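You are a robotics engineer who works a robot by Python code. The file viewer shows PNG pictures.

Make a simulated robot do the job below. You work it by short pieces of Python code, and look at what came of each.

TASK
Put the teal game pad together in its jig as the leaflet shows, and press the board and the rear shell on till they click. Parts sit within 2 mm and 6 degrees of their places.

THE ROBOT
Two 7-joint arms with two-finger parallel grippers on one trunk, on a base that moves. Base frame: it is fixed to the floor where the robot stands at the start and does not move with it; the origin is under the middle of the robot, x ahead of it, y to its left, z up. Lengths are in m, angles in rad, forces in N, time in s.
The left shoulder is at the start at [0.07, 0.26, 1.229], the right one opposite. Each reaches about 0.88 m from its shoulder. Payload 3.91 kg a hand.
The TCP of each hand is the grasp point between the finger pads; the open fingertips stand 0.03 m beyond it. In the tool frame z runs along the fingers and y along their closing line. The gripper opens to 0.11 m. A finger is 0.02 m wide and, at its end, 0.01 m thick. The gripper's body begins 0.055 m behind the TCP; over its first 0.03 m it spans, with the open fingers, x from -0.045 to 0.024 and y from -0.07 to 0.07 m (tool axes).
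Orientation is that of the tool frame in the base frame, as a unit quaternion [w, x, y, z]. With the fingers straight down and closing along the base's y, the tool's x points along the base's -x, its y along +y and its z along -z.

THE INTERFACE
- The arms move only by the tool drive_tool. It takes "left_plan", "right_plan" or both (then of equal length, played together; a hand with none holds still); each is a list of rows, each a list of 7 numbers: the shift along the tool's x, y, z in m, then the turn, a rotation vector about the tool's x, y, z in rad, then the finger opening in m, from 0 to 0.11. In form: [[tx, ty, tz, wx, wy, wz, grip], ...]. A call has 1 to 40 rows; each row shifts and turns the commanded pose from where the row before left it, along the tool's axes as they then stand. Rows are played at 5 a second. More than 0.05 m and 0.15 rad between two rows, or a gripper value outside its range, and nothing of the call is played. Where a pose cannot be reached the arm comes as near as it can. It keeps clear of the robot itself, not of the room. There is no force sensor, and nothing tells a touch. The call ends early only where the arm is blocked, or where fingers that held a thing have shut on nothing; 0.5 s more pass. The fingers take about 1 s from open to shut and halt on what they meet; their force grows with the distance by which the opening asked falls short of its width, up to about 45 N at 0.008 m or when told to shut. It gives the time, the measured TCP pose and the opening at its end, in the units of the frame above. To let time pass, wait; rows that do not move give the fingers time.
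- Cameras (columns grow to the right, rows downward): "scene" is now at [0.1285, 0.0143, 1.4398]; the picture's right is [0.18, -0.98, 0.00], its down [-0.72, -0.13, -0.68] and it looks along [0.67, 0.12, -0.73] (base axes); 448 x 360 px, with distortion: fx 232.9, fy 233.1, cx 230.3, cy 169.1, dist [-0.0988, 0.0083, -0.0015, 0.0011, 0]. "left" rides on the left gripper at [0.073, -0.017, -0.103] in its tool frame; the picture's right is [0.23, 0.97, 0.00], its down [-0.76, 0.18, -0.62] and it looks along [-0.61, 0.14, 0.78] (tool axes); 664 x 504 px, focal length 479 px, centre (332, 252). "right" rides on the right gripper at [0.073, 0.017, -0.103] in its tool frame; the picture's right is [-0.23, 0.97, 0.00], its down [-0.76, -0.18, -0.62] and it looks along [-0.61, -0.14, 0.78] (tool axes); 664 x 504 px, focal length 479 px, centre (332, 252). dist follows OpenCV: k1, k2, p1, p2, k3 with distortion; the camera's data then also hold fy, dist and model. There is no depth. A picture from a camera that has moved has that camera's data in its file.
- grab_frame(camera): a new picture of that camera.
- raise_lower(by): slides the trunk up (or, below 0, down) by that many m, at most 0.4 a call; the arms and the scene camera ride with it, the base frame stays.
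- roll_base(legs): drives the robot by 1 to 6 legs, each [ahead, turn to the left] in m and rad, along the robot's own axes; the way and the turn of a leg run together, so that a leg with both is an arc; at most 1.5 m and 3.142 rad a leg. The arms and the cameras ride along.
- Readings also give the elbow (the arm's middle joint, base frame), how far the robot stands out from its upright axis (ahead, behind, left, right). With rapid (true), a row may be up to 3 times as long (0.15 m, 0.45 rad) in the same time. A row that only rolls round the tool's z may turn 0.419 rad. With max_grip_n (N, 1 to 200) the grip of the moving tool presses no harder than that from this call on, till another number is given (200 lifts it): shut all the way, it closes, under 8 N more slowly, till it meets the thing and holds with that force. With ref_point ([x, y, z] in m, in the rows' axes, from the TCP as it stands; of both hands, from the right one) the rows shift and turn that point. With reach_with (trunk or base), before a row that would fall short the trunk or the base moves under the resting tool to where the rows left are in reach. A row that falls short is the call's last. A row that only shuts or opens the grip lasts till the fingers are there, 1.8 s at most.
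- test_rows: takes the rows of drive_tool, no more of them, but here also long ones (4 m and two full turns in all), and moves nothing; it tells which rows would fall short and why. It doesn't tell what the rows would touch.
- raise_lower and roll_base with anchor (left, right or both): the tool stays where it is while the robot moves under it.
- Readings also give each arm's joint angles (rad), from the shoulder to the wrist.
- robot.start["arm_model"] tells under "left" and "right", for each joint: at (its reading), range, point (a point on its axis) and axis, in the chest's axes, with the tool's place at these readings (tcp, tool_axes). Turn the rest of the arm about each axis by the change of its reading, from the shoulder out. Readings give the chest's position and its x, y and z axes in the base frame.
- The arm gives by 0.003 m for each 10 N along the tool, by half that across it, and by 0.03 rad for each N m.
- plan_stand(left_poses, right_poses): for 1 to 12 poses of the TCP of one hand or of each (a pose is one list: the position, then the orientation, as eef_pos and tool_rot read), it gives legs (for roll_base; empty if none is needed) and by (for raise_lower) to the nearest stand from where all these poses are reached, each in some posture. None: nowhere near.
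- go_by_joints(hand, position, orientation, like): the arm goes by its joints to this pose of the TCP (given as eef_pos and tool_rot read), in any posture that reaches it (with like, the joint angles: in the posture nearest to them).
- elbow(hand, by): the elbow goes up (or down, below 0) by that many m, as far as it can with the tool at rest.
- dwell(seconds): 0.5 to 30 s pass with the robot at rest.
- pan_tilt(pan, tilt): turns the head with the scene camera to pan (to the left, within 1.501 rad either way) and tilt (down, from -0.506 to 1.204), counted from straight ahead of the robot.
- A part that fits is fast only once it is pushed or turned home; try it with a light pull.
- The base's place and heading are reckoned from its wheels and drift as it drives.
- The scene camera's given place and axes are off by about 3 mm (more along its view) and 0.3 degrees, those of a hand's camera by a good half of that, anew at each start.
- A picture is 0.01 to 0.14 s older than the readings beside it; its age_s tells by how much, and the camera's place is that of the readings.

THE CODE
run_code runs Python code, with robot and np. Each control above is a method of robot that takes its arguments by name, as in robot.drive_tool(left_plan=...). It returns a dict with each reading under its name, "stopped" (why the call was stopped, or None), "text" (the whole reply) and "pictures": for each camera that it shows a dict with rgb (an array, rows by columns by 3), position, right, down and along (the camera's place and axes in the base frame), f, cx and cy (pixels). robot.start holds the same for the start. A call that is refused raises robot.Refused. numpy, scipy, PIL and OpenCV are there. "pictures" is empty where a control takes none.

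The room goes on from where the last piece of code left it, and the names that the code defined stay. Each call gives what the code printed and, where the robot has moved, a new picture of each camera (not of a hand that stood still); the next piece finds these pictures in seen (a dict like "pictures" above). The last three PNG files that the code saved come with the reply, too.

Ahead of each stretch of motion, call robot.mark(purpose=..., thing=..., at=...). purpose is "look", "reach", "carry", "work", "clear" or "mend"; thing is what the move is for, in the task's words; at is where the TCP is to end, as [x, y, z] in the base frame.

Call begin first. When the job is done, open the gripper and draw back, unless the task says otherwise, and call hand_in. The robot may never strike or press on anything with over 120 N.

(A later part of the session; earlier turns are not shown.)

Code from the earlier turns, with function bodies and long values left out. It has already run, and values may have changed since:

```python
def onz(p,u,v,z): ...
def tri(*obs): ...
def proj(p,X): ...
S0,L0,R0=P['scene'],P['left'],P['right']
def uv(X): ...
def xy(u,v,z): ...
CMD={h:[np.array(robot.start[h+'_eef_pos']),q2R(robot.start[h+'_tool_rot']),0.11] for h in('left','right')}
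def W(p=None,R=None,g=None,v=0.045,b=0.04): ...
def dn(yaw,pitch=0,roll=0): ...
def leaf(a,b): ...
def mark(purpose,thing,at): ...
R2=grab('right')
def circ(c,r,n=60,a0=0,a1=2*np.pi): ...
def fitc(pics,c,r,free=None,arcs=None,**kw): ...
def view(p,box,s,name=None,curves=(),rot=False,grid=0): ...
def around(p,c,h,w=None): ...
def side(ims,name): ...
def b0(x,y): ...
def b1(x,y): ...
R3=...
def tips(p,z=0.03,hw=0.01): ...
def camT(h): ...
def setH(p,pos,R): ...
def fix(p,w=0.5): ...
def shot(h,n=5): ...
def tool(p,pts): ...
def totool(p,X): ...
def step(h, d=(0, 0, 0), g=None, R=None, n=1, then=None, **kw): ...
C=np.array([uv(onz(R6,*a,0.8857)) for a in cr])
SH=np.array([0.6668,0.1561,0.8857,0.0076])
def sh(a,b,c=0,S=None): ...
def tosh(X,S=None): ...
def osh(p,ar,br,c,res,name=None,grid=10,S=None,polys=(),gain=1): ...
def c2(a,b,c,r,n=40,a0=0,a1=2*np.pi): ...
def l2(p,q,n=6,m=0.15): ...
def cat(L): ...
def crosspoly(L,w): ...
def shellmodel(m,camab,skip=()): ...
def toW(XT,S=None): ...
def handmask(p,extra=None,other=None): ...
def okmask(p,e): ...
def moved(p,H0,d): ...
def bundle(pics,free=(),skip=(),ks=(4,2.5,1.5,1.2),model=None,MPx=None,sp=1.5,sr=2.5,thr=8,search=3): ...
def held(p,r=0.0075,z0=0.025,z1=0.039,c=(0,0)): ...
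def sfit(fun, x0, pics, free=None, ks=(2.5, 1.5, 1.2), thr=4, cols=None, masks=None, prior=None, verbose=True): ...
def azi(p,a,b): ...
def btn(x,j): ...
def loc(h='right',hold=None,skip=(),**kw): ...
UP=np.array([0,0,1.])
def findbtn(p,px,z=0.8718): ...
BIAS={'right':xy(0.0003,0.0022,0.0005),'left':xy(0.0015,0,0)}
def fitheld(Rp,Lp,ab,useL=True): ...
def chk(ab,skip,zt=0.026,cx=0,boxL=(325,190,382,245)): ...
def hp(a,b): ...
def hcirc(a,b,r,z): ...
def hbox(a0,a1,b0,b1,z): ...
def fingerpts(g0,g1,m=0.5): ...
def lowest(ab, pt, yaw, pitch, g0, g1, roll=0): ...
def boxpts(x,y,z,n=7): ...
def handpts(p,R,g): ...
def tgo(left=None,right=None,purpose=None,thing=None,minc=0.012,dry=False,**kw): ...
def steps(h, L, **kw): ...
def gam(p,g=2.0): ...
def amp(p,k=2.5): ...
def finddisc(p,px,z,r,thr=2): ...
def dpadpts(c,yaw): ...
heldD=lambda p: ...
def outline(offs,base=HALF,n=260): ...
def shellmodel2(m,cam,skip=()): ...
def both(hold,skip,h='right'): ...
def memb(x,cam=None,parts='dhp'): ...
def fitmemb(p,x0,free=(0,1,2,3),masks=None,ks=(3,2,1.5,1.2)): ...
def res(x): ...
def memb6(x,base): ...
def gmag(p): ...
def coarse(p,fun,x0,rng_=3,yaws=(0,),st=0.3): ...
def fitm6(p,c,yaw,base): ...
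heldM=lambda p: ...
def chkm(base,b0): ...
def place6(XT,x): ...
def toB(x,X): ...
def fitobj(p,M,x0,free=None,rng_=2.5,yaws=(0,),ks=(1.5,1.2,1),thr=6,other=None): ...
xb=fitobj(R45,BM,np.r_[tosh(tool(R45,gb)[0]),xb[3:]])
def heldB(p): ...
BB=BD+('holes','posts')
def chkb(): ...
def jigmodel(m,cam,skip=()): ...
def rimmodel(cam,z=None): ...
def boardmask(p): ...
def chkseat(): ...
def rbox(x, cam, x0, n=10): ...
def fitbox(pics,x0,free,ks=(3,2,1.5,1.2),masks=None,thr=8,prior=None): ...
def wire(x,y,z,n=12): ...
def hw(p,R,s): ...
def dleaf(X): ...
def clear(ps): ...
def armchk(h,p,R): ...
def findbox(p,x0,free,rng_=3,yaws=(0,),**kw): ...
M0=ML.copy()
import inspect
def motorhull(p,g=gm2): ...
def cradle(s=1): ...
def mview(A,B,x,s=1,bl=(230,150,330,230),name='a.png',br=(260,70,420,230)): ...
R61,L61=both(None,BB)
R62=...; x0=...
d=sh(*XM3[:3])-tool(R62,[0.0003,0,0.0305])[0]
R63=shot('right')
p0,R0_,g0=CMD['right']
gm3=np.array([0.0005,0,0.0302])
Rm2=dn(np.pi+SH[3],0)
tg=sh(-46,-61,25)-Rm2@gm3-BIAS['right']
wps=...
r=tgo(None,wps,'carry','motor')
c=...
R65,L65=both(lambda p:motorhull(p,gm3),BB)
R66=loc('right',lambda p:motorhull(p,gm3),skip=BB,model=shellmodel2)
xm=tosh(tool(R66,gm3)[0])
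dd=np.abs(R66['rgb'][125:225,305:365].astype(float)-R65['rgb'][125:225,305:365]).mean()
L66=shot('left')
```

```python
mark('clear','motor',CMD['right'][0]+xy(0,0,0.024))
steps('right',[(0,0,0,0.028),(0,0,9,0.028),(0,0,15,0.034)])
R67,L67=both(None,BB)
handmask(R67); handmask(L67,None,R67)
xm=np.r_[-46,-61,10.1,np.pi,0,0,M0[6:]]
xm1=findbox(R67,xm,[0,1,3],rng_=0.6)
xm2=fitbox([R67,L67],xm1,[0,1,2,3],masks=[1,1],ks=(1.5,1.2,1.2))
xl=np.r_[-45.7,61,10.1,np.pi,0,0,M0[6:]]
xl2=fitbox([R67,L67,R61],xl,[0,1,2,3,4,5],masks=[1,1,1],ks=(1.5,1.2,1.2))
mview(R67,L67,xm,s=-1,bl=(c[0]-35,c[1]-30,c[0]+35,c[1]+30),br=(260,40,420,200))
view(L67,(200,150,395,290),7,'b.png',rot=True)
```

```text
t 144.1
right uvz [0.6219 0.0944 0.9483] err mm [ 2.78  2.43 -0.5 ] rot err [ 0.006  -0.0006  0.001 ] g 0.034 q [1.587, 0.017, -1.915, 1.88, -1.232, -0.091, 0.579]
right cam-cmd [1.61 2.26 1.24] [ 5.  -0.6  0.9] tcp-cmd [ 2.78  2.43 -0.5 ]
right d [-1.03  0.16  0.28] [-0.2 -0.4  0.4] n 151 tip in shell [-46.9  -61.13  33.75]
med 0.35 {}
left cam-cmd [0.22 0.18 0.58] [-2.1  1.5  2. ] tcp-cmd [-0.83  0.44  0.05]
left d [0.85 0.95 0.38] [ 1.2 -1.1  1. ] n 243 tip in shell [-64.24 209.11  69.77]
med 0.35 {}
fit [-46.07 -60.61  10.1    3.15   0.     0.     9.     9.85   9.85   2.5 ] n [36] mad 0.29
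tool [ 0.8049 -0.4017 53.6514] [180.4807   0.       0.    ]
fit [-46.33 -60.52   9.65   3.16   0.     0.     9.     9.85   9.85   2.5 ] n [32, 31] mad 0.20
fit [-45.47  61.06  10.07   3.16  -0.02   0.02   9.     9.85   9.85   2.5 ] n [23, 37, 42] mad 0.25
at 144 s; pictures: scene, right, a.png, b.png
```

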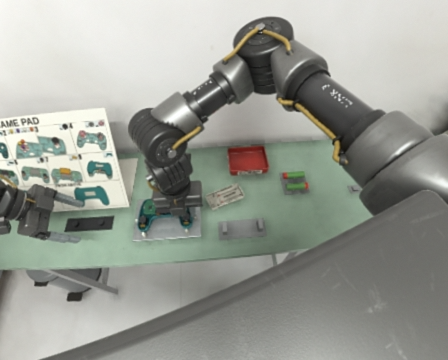

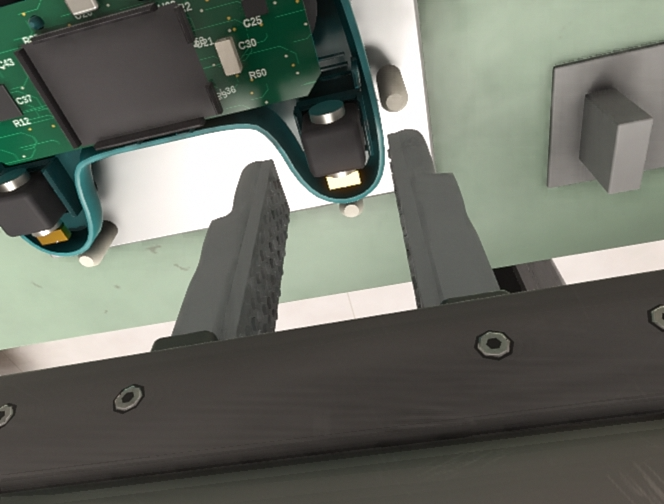

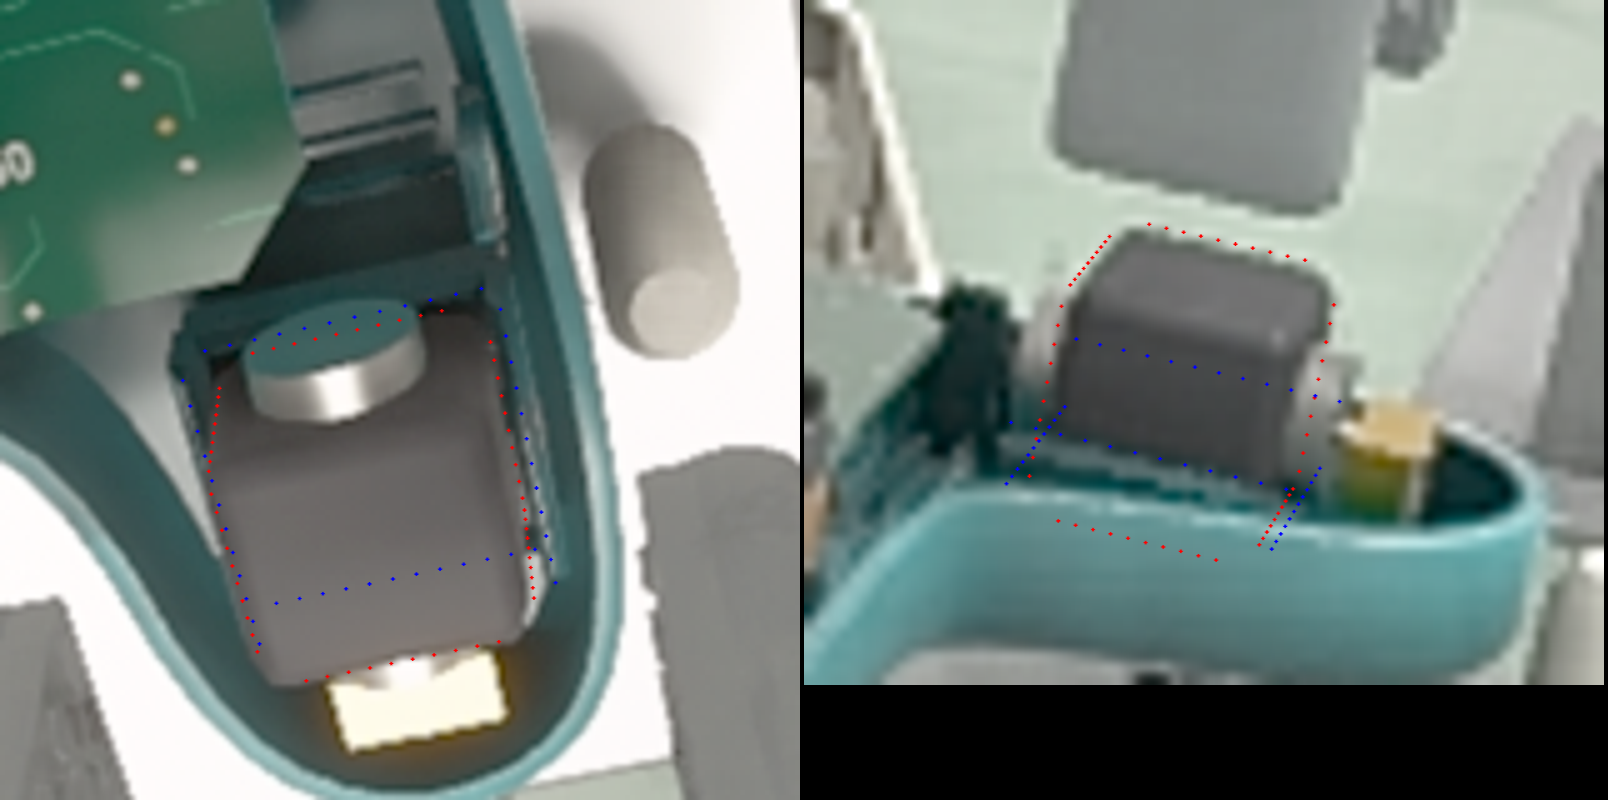

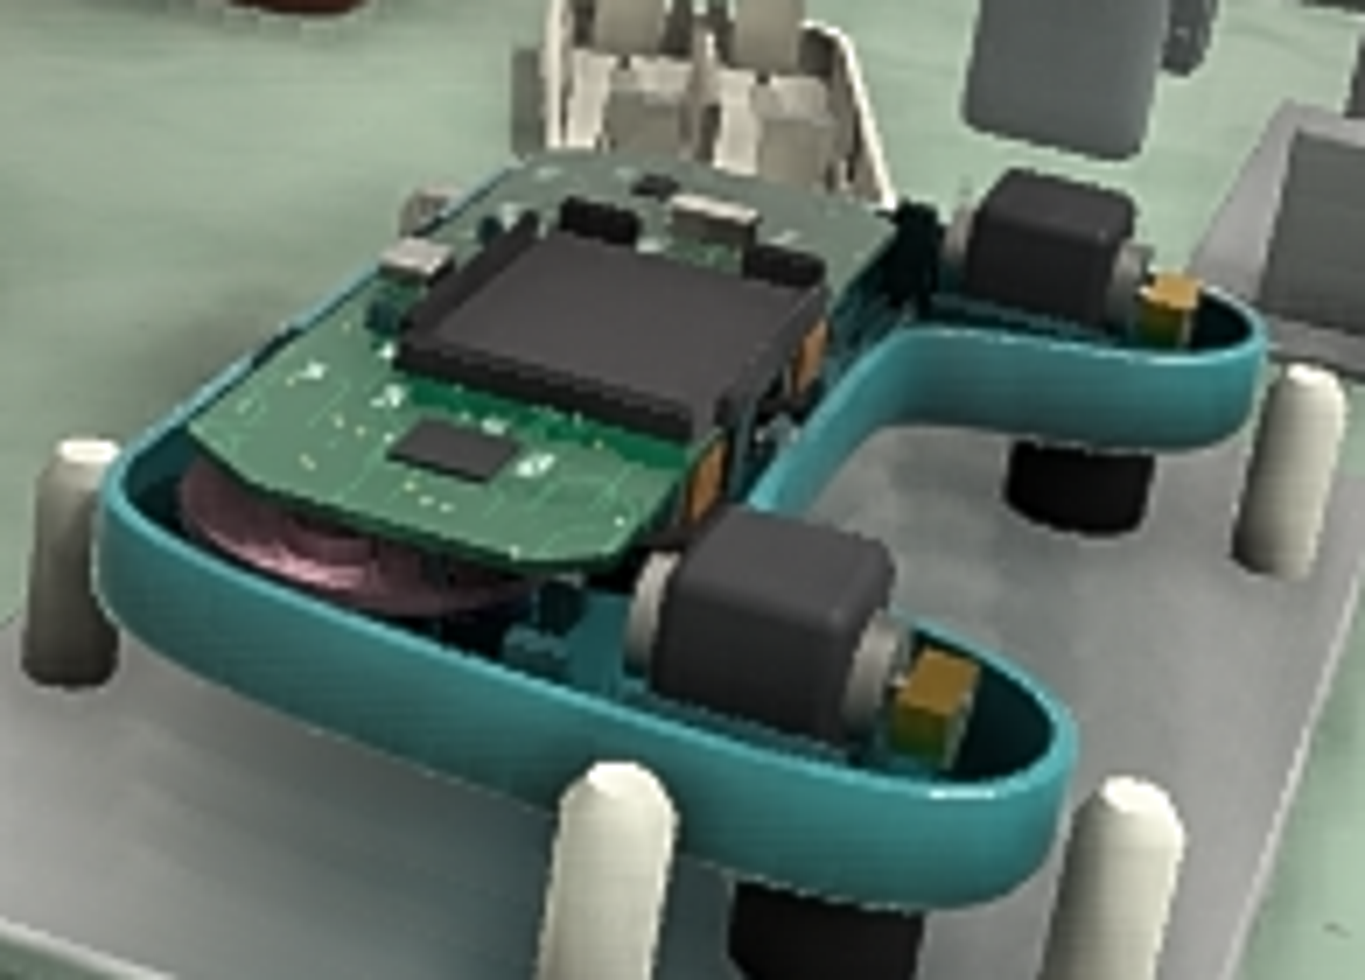

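```python
Xb=xy(0.61,-0.48,0.866)
ims=[]
for p in (R0,R2,R3,R62,R63):
    c=proj(p,Xb); dist=np.linalg.norm(p['position']-Xb); w=479*0.05/dist
    print(c,dist,uv(p['position']))
    ims.append(view(p,(c[0]-w,c[1]-w,c[0]+w,c[1]+w),520/(2*w),grid=20))
side(ims[:3],'a.png'); side(ims[3:],'b.png')
```

```text
[256.6667 309.9584] 0.6407357387304977 [ 0.2466 -0.1949  1.3101]
[133.1844 168.2898] 0.44017355316886986 [ 0.7801 -0.2882  1.2238]
[186.1736 318.7652] 0.3073659856090487 [ 0.746  -0.2922  1.0677]
[442.2363 260.6766] 0.20953410115948917 [ 0.6178 -0.3423  1.0237]
[449.0168 294.78  ] 0.1951625455646037 [ 0.619  -0.3418  1.0035]
at 144 s; pictures: a.png, b.png
```

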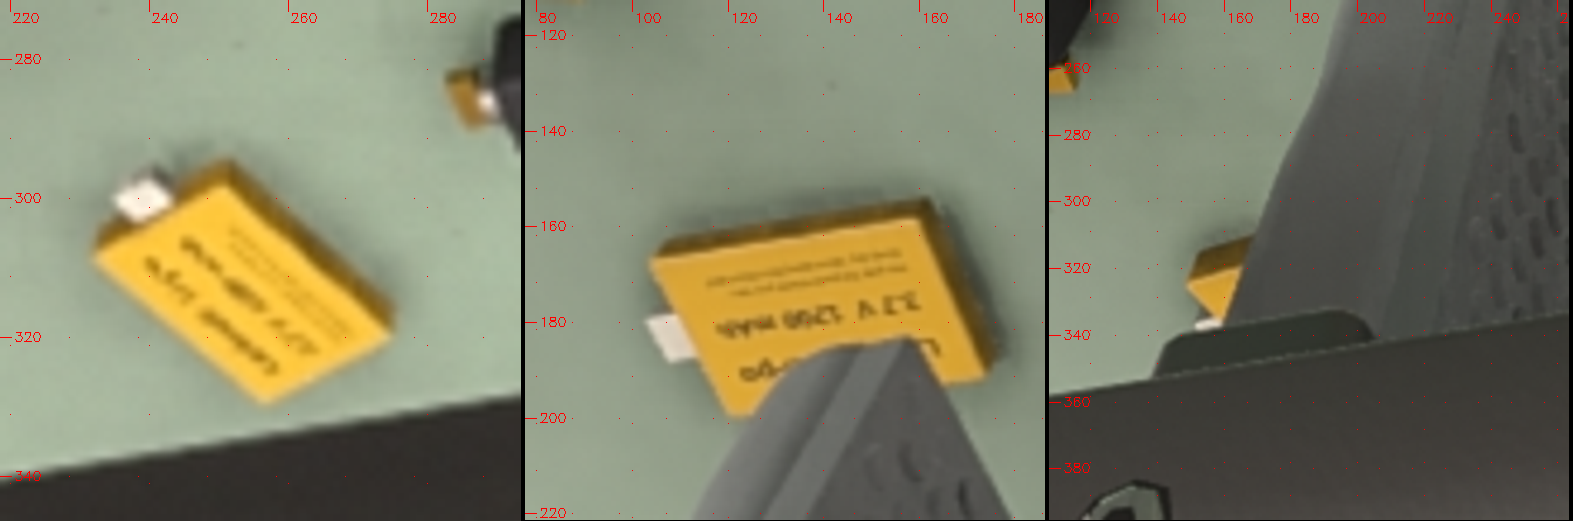

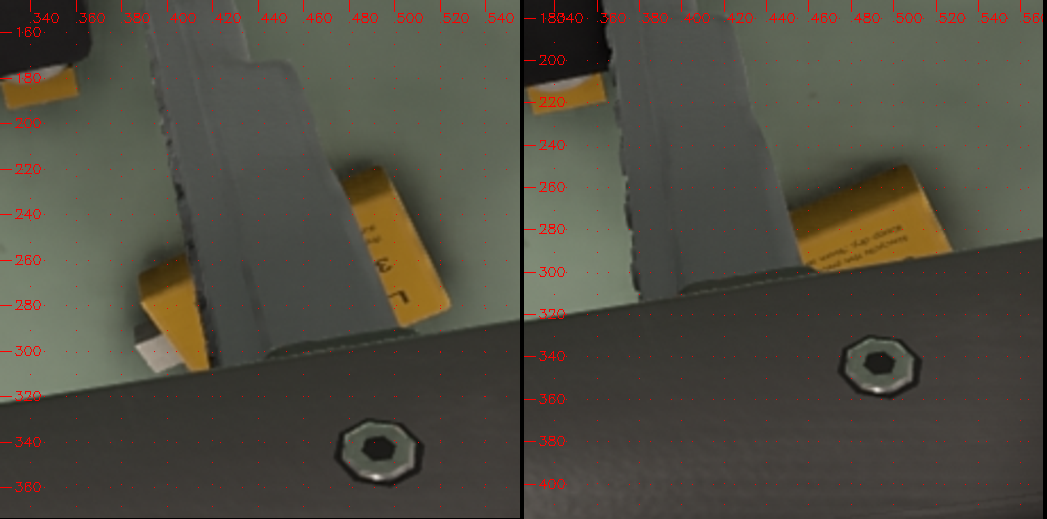

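```python
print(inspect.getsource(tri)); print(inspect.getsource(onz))
for z in (0.8675,):
    C=np.array([tosh(onz(R2,q,z)) for q in [(103.5,167.5),(160,158),(174.5,191),(120.5,200)]]); print(C, np.linalg.norm(C-np.roll(C,1,0),axis=1))
    C2=np.array([tosh(onz(R62,q,z)) for q in [(388,278),(499,229),(524.5,279)]]); print(C2)
cc=C.mean(0); d=(C[0]+C[3]-C[1]-C[2]); yawb=np.arctan2(d[1],d[0]); print(cc,np.degrees(yawb))
x0=np.r_[cc[0],cc[1],-22.2,yawb,0,0,25,17,4,0.8]
for p in (R2,R3,R62,R63): handmask(p)
pr=lambda z: np.array([(z[2]-z[8]+26.2)*5])
xb=fitbox([R2],x0,[0,1,2,3,6,7,8],masks=[1],prior=pr)
xb2=fitbox([R62,R63],xb,[0,1,2,3,6,7,8],masks=[1,1],prior=pr,ks=(5,3,2,1.5,1.2))
ims=[]
for p,x in ((R2,xb),(R62,xb2),(R63,xb2)):
    c=proj(p,Xb); dist=np.linalg.norm(p['position']-Xb); w=479*0.05/dist
    ims.append(view(p,(c[0]-w,c[1]-w,c[0]+w,c[1]+w),520/(2*w),curves=[toW(rbox(x,tosh(p['position']),x))]))
side(ims,'a.png')
```

```text
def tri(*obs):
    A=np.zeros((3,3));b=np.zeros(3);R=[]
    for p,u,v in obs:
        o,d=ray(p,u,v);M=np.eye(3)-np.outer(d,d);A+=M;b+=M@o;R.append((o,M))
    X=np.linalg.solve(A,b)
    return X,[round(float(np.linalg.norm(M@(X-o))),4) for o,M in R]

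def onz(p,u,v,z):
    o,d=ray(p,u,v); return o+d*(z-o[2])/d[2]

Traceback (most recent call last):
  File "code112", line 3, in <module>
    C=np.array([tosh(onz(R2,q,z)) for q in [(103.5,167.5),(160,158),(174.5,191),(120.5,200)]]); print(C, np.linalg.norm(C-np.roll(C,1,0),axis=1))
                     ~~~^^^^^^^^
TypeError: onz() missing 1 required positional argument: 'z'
at 144 s; pictures: none, as the robot has not moved
```

```python
for z in (0.8675,):
    C=np.array([tosh(onz(R2,*q,z)) for q in [(103.5,167.5),(160,158),(174.5,191),(120.5,200)]]); print(C, np.linalg.norm(C-np.roll(C,1,0),axis=1))
    C2=np.array([tosh(onz(R62,*q,z)) for q in [(388,278),(499,229),(524.5,279)]]); print(C2)
cc=C.mean(0); d=(C[0]+C[3]-C[1]-C[2]); yawb=np.arctan2(d[1],d[0]); print(cc,np.degrees(yawb))
x0=np.r_[cc[0],cc[1],-22.2,yawb,0,0,25,17,4,0.8]
for p in (R2,R3,R62,R63): handmask(p)
pr=lambda z: np.array([(z[2]-z[8]+26.2)*5])
xb=fitbox([R2],x0,[0,1,2,3,6,7,8],masks=[1],prior=pr)
xb2=fitbox([R62,R63],xb,[0,1,2,3,6,7,8],masks=[1,1],prior=pr,ks=(5,3,2,1.5,1.2))
ims=[]
for p,x in ((R2,xb),(R62,xb2),(R63,xb2)):
    c=proj(p,Xb); dist=np.linalg.norm(p['position']-Xb); w=479*0.05/dist
    ims.append(view(p,(c[0]-w,c[1]-w,c[0]+w,c[1]+w),520/(2*w),curves=[toW(rbox(x,tosh(p['position']),x))]))
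side(ims,'a.png')
q=dict(R67); q['rgb']=np.clip(255*(R67['rgb']/255.)**0.6,0,255).astype(np.uint8)
view(q,(0,0,280,180),5,'b.png',grid=20)
side([osh(R67,(-40,20),(-45,45),16.5,0.1,gain=1.6,grid=5),osh(R66,(-40,20),(-45,45),16.5,0.1,gain=1.6,grid=5)],'c.png')
```

```text
[[ -85.4349 -633.5185  -18.2   ]
 [ -36.2008 -625.9671  -18.2   ]
 [ -31.4887 -657.5341  -18.2   ]
 [ -80.7922 -665.4694  -18.2   ]] [32.2864 49.8099 31.9168 49.9381]
[[ -85.7739 -634.4205  -18.2   ]
 [ -36.2885 -627.4216  -18.2   ]
 [ -31.4995 -658.6938  -18.2   ]]
[ -58.4791 -645.6223  -18.2   ] -171.068093406231
fit [ -58.39 -645.76  -21.72   -2.99    0.      0.     24.7    16.53    4.48    0.8 ] n [43] mad 0.12
fit [ 237.24 -582.53  -21.06   -2.99    0.      0.    326.86   -1.85    5.14    0.8 ] n [13, 2] mad 0.05
at 144 s; pictures: a.png, b.png, c.png
```

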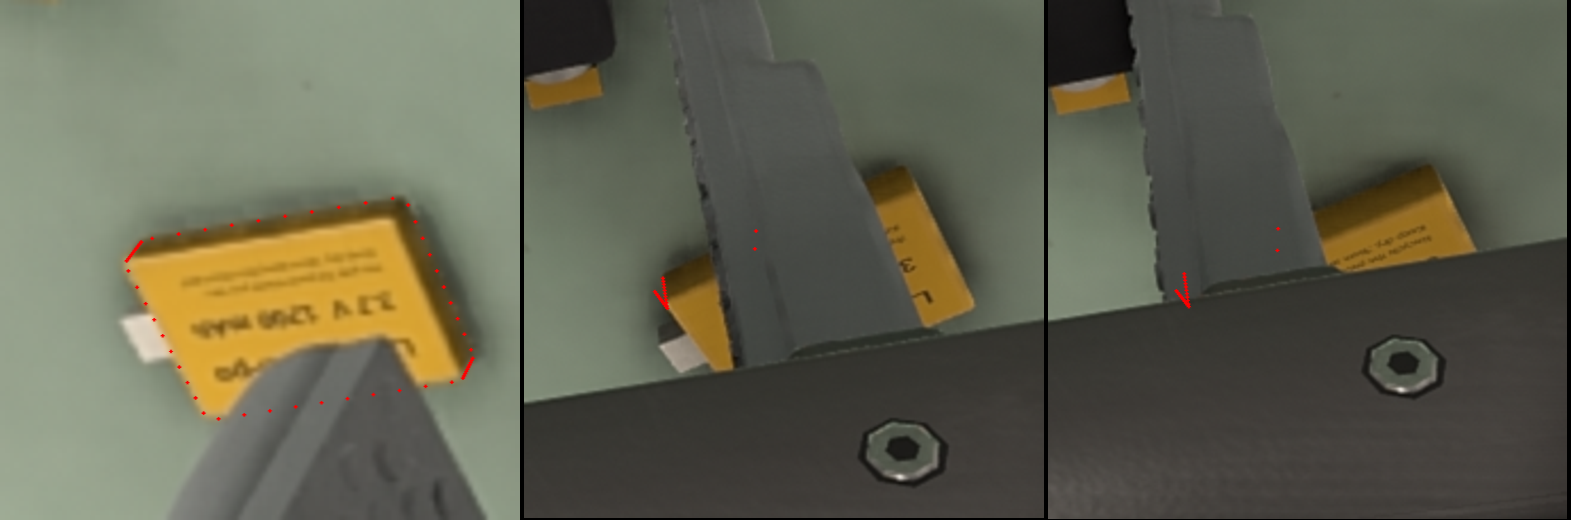

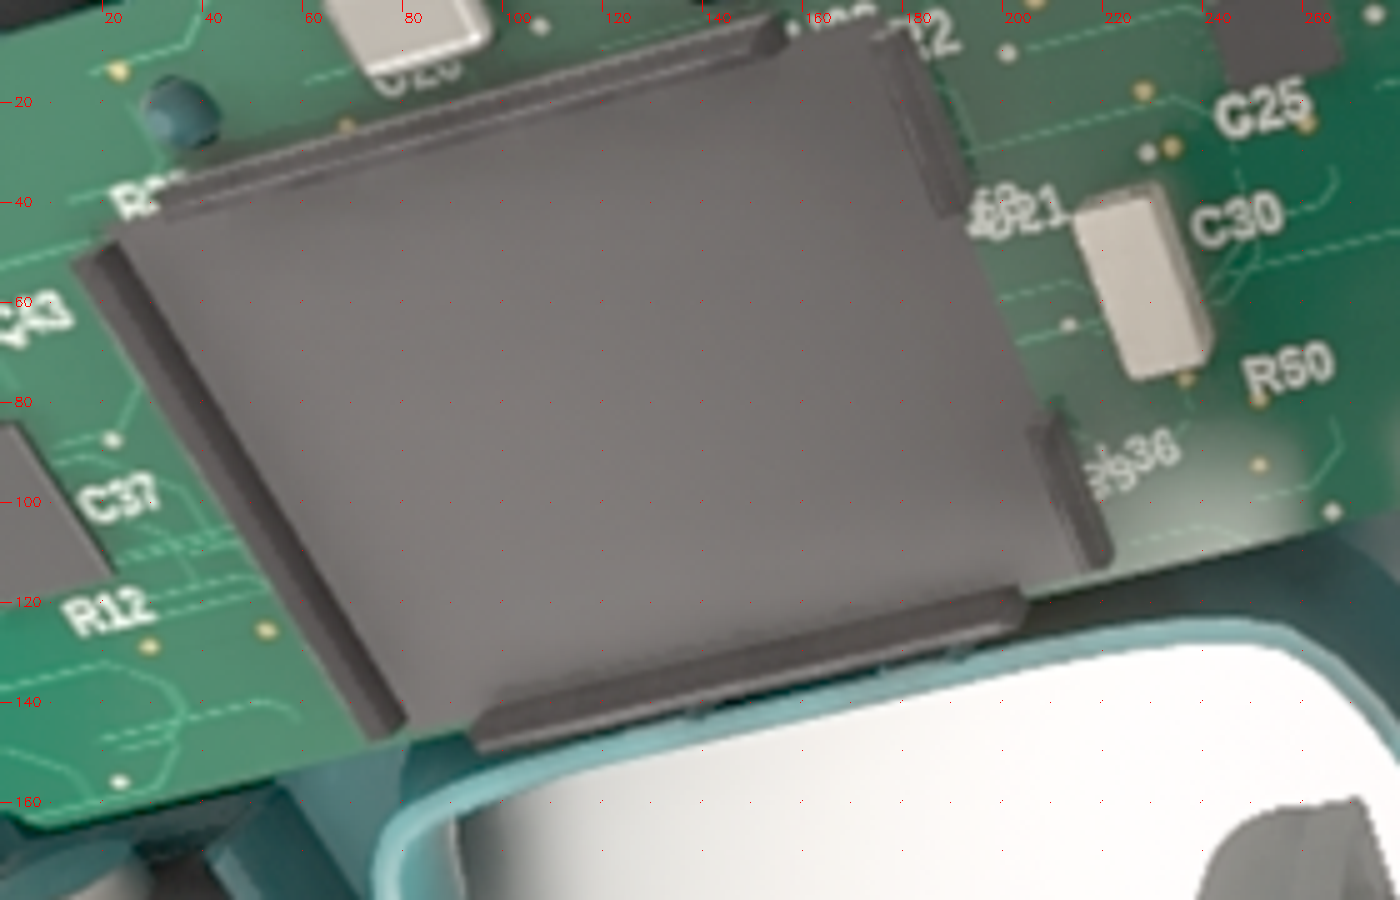

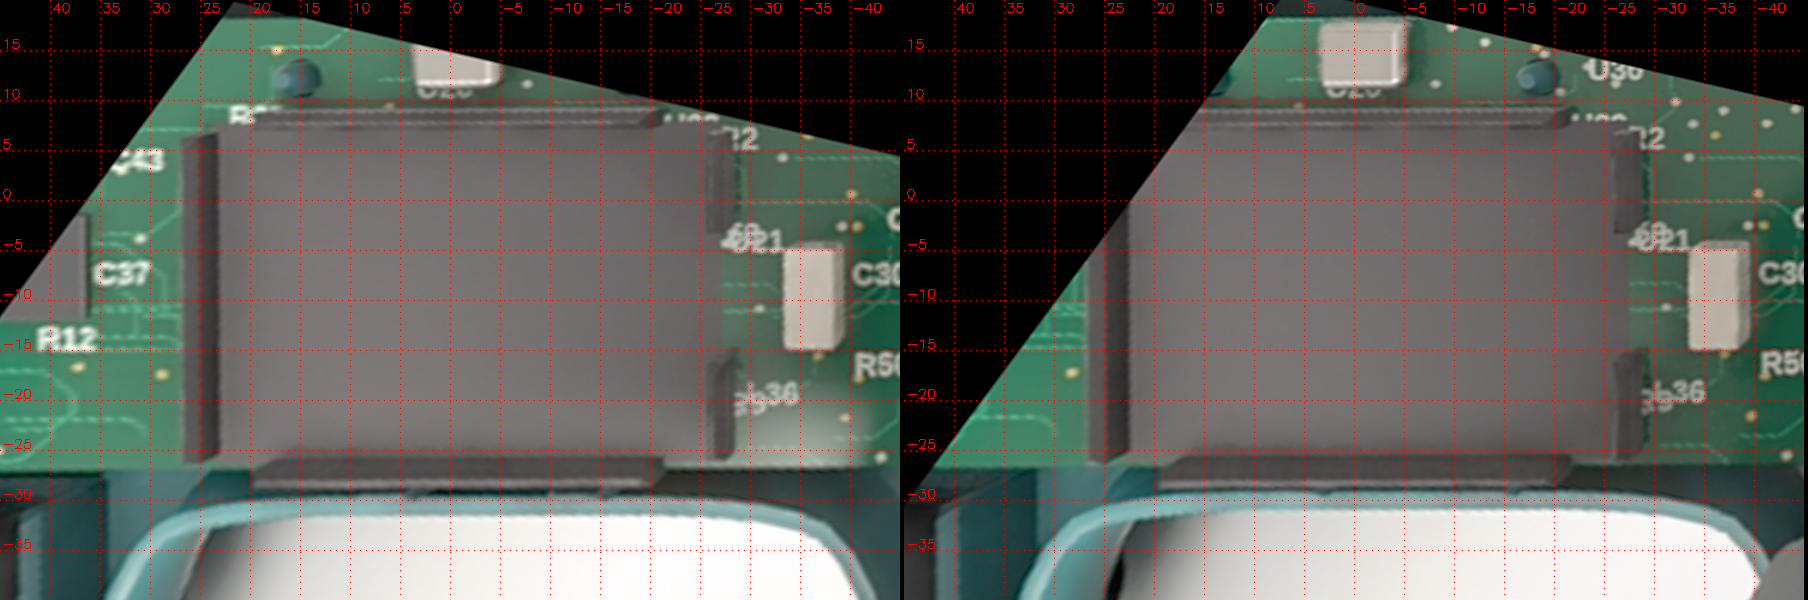

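```python
XB=np.r_[-58.6,-646.6,-21.9,np.radians(188.7),0,0,25,16.8,4.3,0.8]
Rb=dn(XB[3]+SH[3],0)
pb=sh(XB[0],XB[1],-26.2+4.2)-Rb@np.array([0,0,0.03])-BIAS['right']
p0,R0_,g0=CMD['right']
wps=[W(p0+xy(0.008,-0.04,0.02),R0_,0.036,b=0.03),W(xy(0.67,-0.22,0.962),dn(np.radians(185),0.0),0.046,b=0.12),W(pb+xy(0.004,0.014,0.042),Rb,0.05,b=0.02),W(pb+UP*0.016,Rb,0.05,v=0.018)]
r=tgo(None,wps,'reach','battery')
if r:
    R68=shot('right'); handmask(R68)
    XB1=findbox(R68,XB,[0,1,2,3,6,7,8],rng_=4,prior=pr)
    view(R68,(200,30,480,250),4,'a.png',curves=[toW(rbox(XB1,tosh(R68['position']),XB1))])
```

```text
right wall 0.150 leaflet 0.172 other leaflet 0.244 table 0.020
t 147.9 rows 17
right uvz [ 0.6118 -0.4911  0.9088] err mm [-1.02  2.07 -0.4 ] rot err [ 0.002  -0.0001 -0.0012] g 0.05 q [1.609, 1.778, -2.114, 2.072, -1.124, -0.241, -1.175]
right cam-cmd [-0.11  2.2   0.35] [-0.   0.7  0.7] tcp-cmd [-1.02  2.07 -0.4 ]
fit [ -58.54 -645.    -20.97    3.29    0.      0.     24.4    16.34    5.23    0.8 ] n [59] mad 0.09
tool [ 1.1724 -1.4506 44.4433] [188.4638   0.       0.    ]
at 148 s; pictures: scene, right, a.png
```

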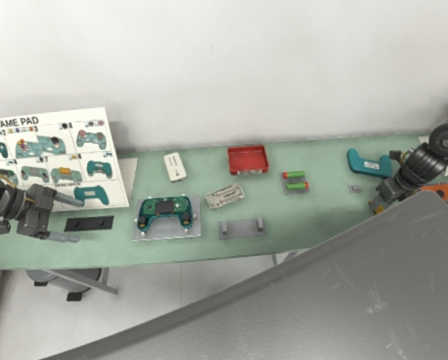

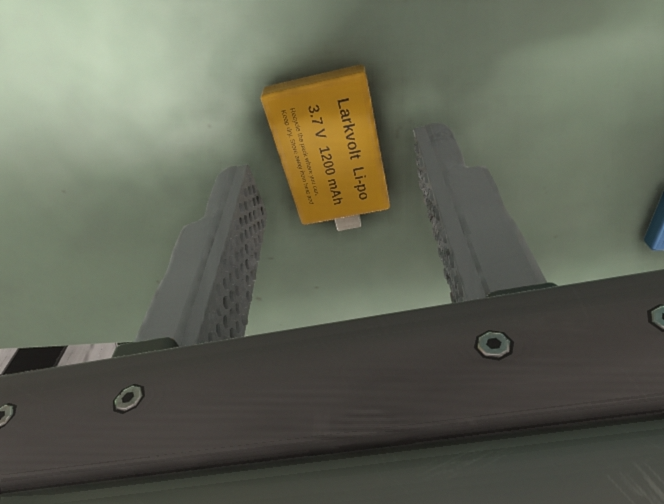

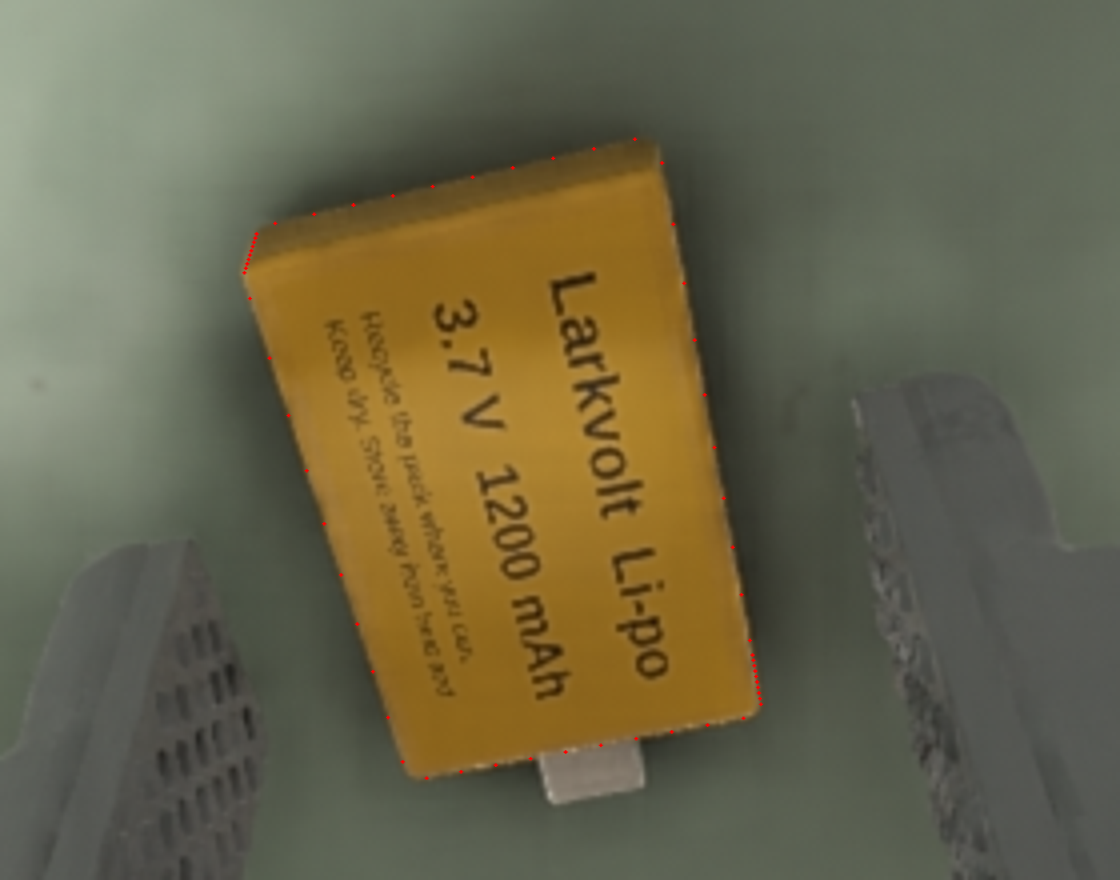

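```python
def bat(x,cam,x0):
    return cat([rbox(x,cam,x0),place6(l2([-x[6]+0.3*x[9],-x[7]+2,x[8]-0.3*x[9]],[-x[6]+0.3*x[9],x[7]-2,x[8]-0.3*x[9]],14,0),np.array(x))])
cam=tosh(R68['position'])
for r_ in (0.8,1.5):
    x0=XB1.copy(); x0[9]=r_; x0[8]=4.3; x0[2]=-21.9; x0[6]=25; x0[7]=16.7; x0[0]-=0.6
    x=sfit(lambda x,j:bat(x,cam,x0),x0,[R68],free=[0,1,2,3,6,7,8],ks=(3,2,1.5),masks=[1],thr=4,prior=pr); print(totool(R68,sh(*x[:3]))*1000)
XB2=x
view(R68,(250,50,400,150),8,'a.png',curves=[toW(bat(x,cam,x))])
print(tri((R68,388.8,208.5),(R2,120.5,200)), tri((R68,302.5,224),(R62,388,278)),tri((R68,261.5,98),(R62,499,229)),tri((R68,364,71.5),(R62,524.5,279)))
```

```text
fit [ -59.4  -644.86  -22.21    3.29    0.      0.     25.24   16.62    3.99    0.8 ] n [66] mad 0.11
[ 0.3461 -1.724  45.6862]
fit [ -59.41 -644.82  -22.11    3.29    0.      0.     25.44   16.66    4.09    1.5 ] n [70] mad 0.13
[ 0.3444 -1.7627 45.5882]
(array([ 0.6895, -0.3658,  0.8698]), [0.0002, 0.0002]) (array([ 0.6771, -0.3365,  0.8691]), [0.0003, 0.0003]) (array([ 0.7227, -0.3186,  0.8697]), [0.0002, 0.0002]) (array([ 0.7348, -0.3481,  0.8689]), [0.0, 0.0])
at 148 s; pictures: a.png
```

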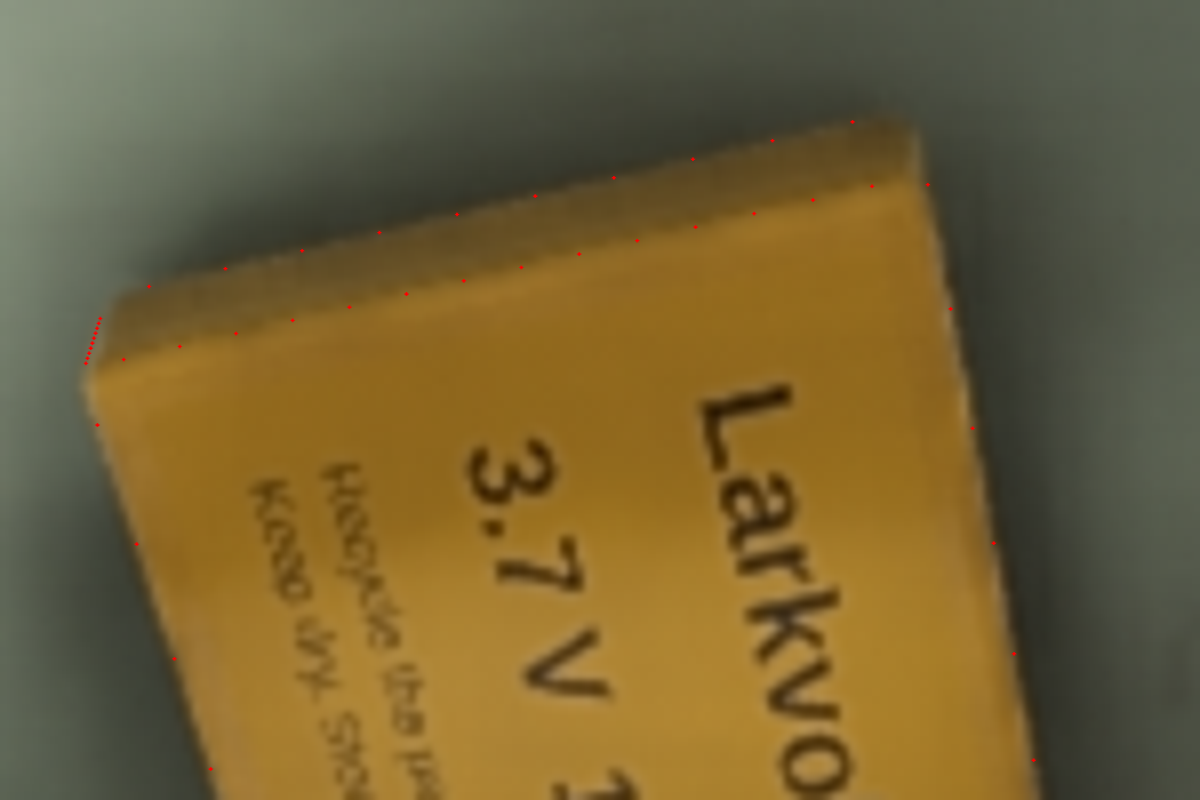

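```python
x0=XB2.copy(); x0[6:]=[25.05,16.5,4,1.0]; x0[2]+=1.0; x0[0]+=0.5
XB3=sfit(lambda x,j:bat(x,cam,x0),x0,[R68],free=[0,1,2,3],ks=(3,2,1.5),masks=[1],thr=4); print(totool(R68,sh(*XB3[:3]))*1000)
d=sh(*XB3[:3])-tool(R68,[0.0,0,0.0294])[0]; print(uv(d))
assert -0.0165<d[2]<-0.0135
mark('reach','battery',CMD['right'][0]+d)
step('right',uv(d),g=0.043,n=2,then=0.0,max_grip_n=15)
R69=shot('right'); handmask(R69); cam=tosh(R69['position'])
x=coarse(R69,lambda x:bat(x,cam,XB3),XB3,2,(0,),0.25)
XB4=sfit(lambda x,j:bat(x,cam,XB3),x,[R69],free=[0,1,2,3],ks=(3,2,1.5),masks=[1],thr=4); print(totool(R69,sh(*XB4[:3]))*1000,np.degrees(XB4[3]))
view(R69,(200,50,480,290),4,'a.png',curves=[toW(bat(XB4,cam,XB4))])
```

```text
fit [ -58.72 -644.91  -20.85    3.29    0.      0.     25.05   16.5     4.      1.  ] n [68] mad 0.13
[ 1.0091 -1.5711 44.3275]
[ 0.0007  0.0017 -0.0149]
t 149.8
right uvz [ 0.6138 -0.4886  0.8936] err mm [ 0.22  2.77 -0.67] rot err [0.0001 0.004  0.0008] g 0.0323 q [1.585, 1.744, -2.164, 2.046, -1.049, -0.255, -1.182]
right cam-cmd [1.24 0.85 0.51] [-2.2  2.6  0.9] tcp-cmd [ 0.22  2.77 -0.67]
fit [ -57.66 -645.54  -20.45    3.3     0.      0.     25.05   16.5     4.      1.  ] n [44] mad 0.12
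[-0.1859  0.2129 28.9433] 188.82207292788632
at 150 s; pictures: scene, right, a.png
```

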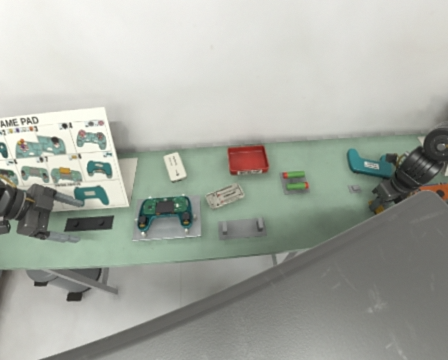

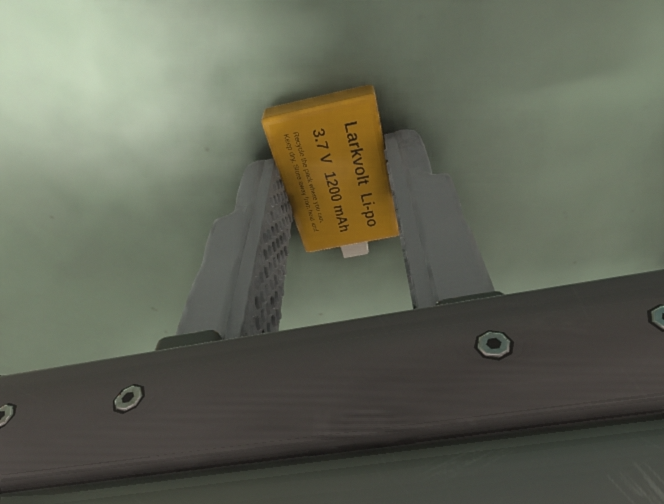

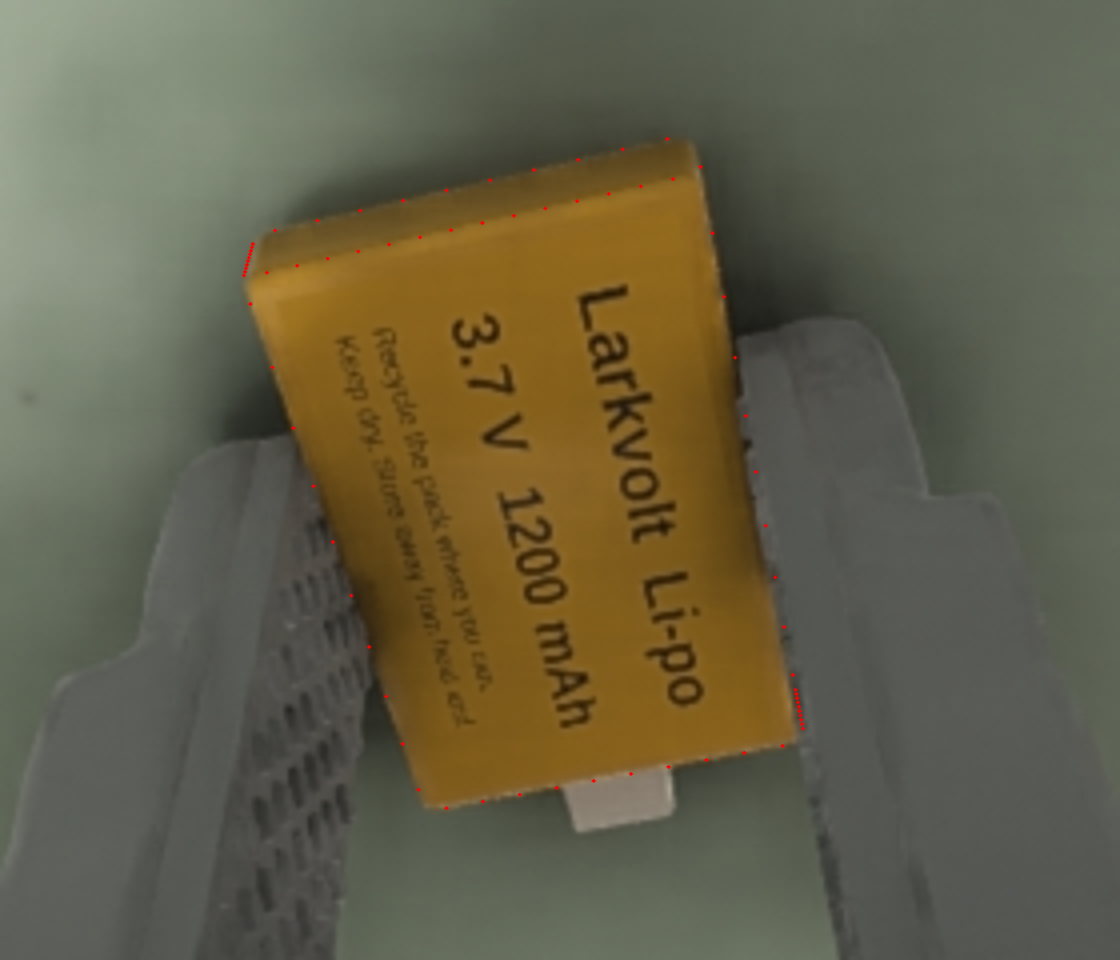

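```python
p0,R0_,g0=CMD['right']
gb_=np.array([-0.0003,0.0001,0.0293])
Rb2=dn(1.5*np.pi+SH[3],0)
tg=sh(-10.1,-0.1,27.5)-Rb2@gb_-BIAS['right']
wps=[W(p0+xy(0.003,0.008,0.045),R0_,0.0,b=0.028),W(xy(0.675,-0.22,0.962),dn(np.radians(222),0.0),0.0,b=0.12),W(tg+xy(0.0,-0.014,0.024),Rb2,0.0,b=0.02),W(tg,Rb2,0.0,v=0.015)]
r=tgo(None,wps,'carry','battery')
def bathull(p,g=gb_): return tool(p,[[g[0]+x,g[1]+y,g[2]+z] for x in(-.032,.026) for y in(-.0175,.0175) for z in(-.005,.005)])
def mothulls(): return [sh(np.array([-28,-28,-70,-70]*2),s*np.array([50,72,50,72]*2),np.array([21]*4+[8]*4)) for s in(1,-1)]
if r:
    R70,L70=both(bathull,BB)
    handmask(R70); handmask(L70,None,R70); cam=tosh(R70['position'])
    x0=np.r_[tosh(tool(R70,gb_)[0]),1.5*np.pi,0,0,XB4[6:]]; print(x0)
    XB5=sfit(lambda x,j:bat(x,cam,x0),x0,[R70],free=[0,1,3],ks=(3,2,1.5),masks=[1],thr=4); print(totool(R70,sh(*XB5[:3]))*1000,np.degrees(XB5[3]))
    def bay(): return cat([l2([-10.1+k*18.45,-20,16.6],[-10.1+k*18.45,20,16.6],20,0) for k in(1,-1)]+[l2([-26,-0.1+k*26.5,16.6],[6,-0.1+k*26.5,16.6],16,0) for k in(1,-1)])
    def bview(A,B,x,br=(220,50,440,290),bl=(260,205,350,275)):
        ims=[]
        for p,box,rot in((A,br,False),(B,bl,True)):
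            q=dict(p); q['rgb']=np.clip(255*(p['rgb']/255.)**0.6,0,255).astype(np.uint8)
            ims.append(view(q,box,800/(box[2]-box[0]),curves=[toW(rbox(x,tosh(p['position']),x)),toW(bay())],rot=rot))
        side(ims,'a.png')
    bview(R70,L70,XB5)
```

```text
right wall 0.144 leaflet 0.077 other leaflet 0.248 table 0.021
t 154.2 rows 19
right uvz [0.6571 0.1549 0.9427] err mm [0.84 0.89 0.7 ] rot err [0.0016 0.0013 0.0014] g 0.0323 q [1.593, -0.105, -1.951, 1.553, -1.185, 0.028, -1.176]
right cam-cmd [0.42 1.61 2.41] [2.7 0.5 1.1] tcp-cmd [0.84 0.89 0.7 ]
right d [-0.36  0.86 -0.34] [ 0.4 -0.1  2.2] n 63 tip in shell [-10.26   0.18  27.51]
med 0.28 {}
left cam-cmd [-1.13 -0.09  0.85] [-0.3  2.2  2.9] tcp-cmd [-0.09 -0.35  0.65]
left d [ 1.18  1.77 -0.11] [ 1.2 -0.8 -0.2] n 212 tip in shell [-64.22 209.4   69.71]
med 0.35 {}
[-10.1601  -0.1201  28.2122   4.7124   0.       0.      25.05    16.5      4.       1.    ]
fit [-10.11  -0.16  28.21   4.71   0.     0.    25.05  16.5    4.     1.  ] n [50] mad 0.15
[-0.3365  0.1483 29.2999] 270.11190129713
at 154 s; pictures: scene, right, a.png
```

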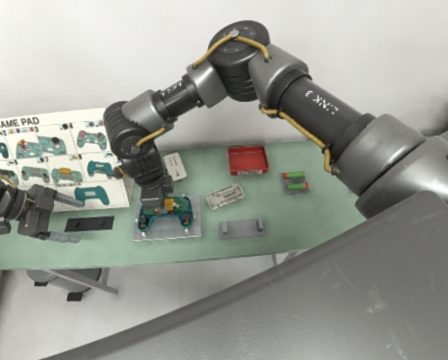

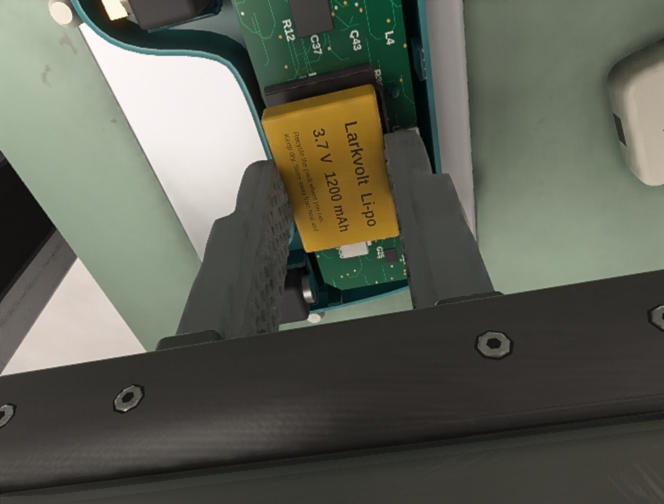

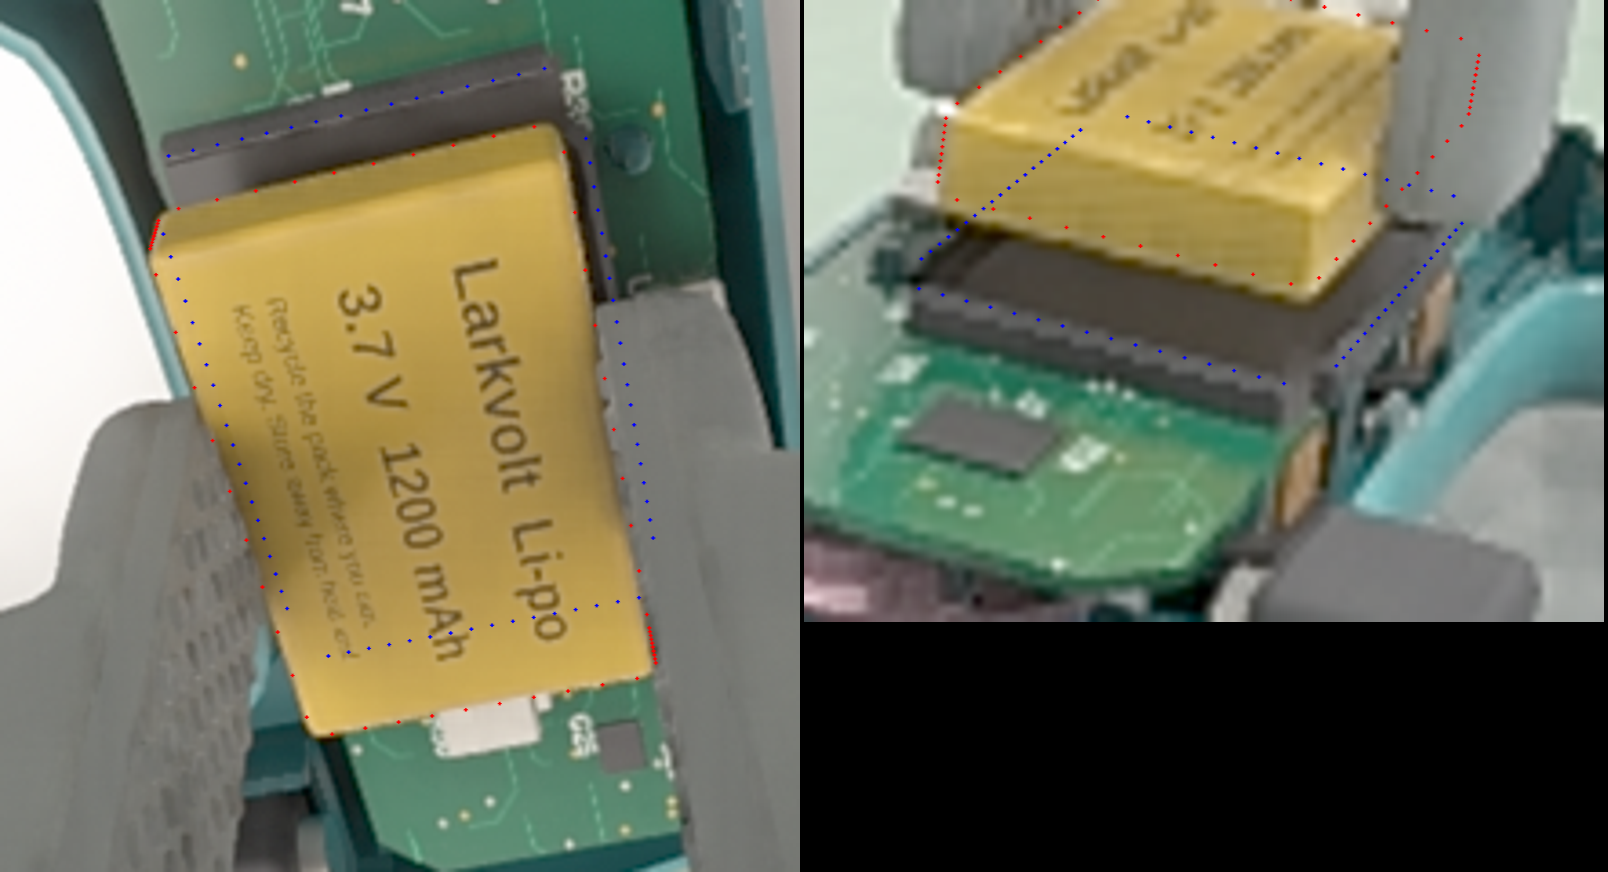

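```python
cams=[tosh(R70['position']),tosh(L70['position'])]
XB6=sfit(lambda x,j:bat(x,cams[j],XB5),XB5,[R70,L70],free=[0,1,2,3,6,7,8],ks=(3,2,1.5),masks=[1,1],thr=4); print(totool(R70,sh(*XB6[:3]))*1000,np.degrees(XB6[3]))
bview(R70,L70,XB6,bl=(255,215,345,285))
```

```text
fit [-10.22  -0.74  27.12   4.72   0.     0.    25.24  16.64   4.15   1.  ] n [50, 38] mad 0.10
[-0.918   0.0431 30.395 ] 270.14993311271564
at 154 s; pictures: a.png
```

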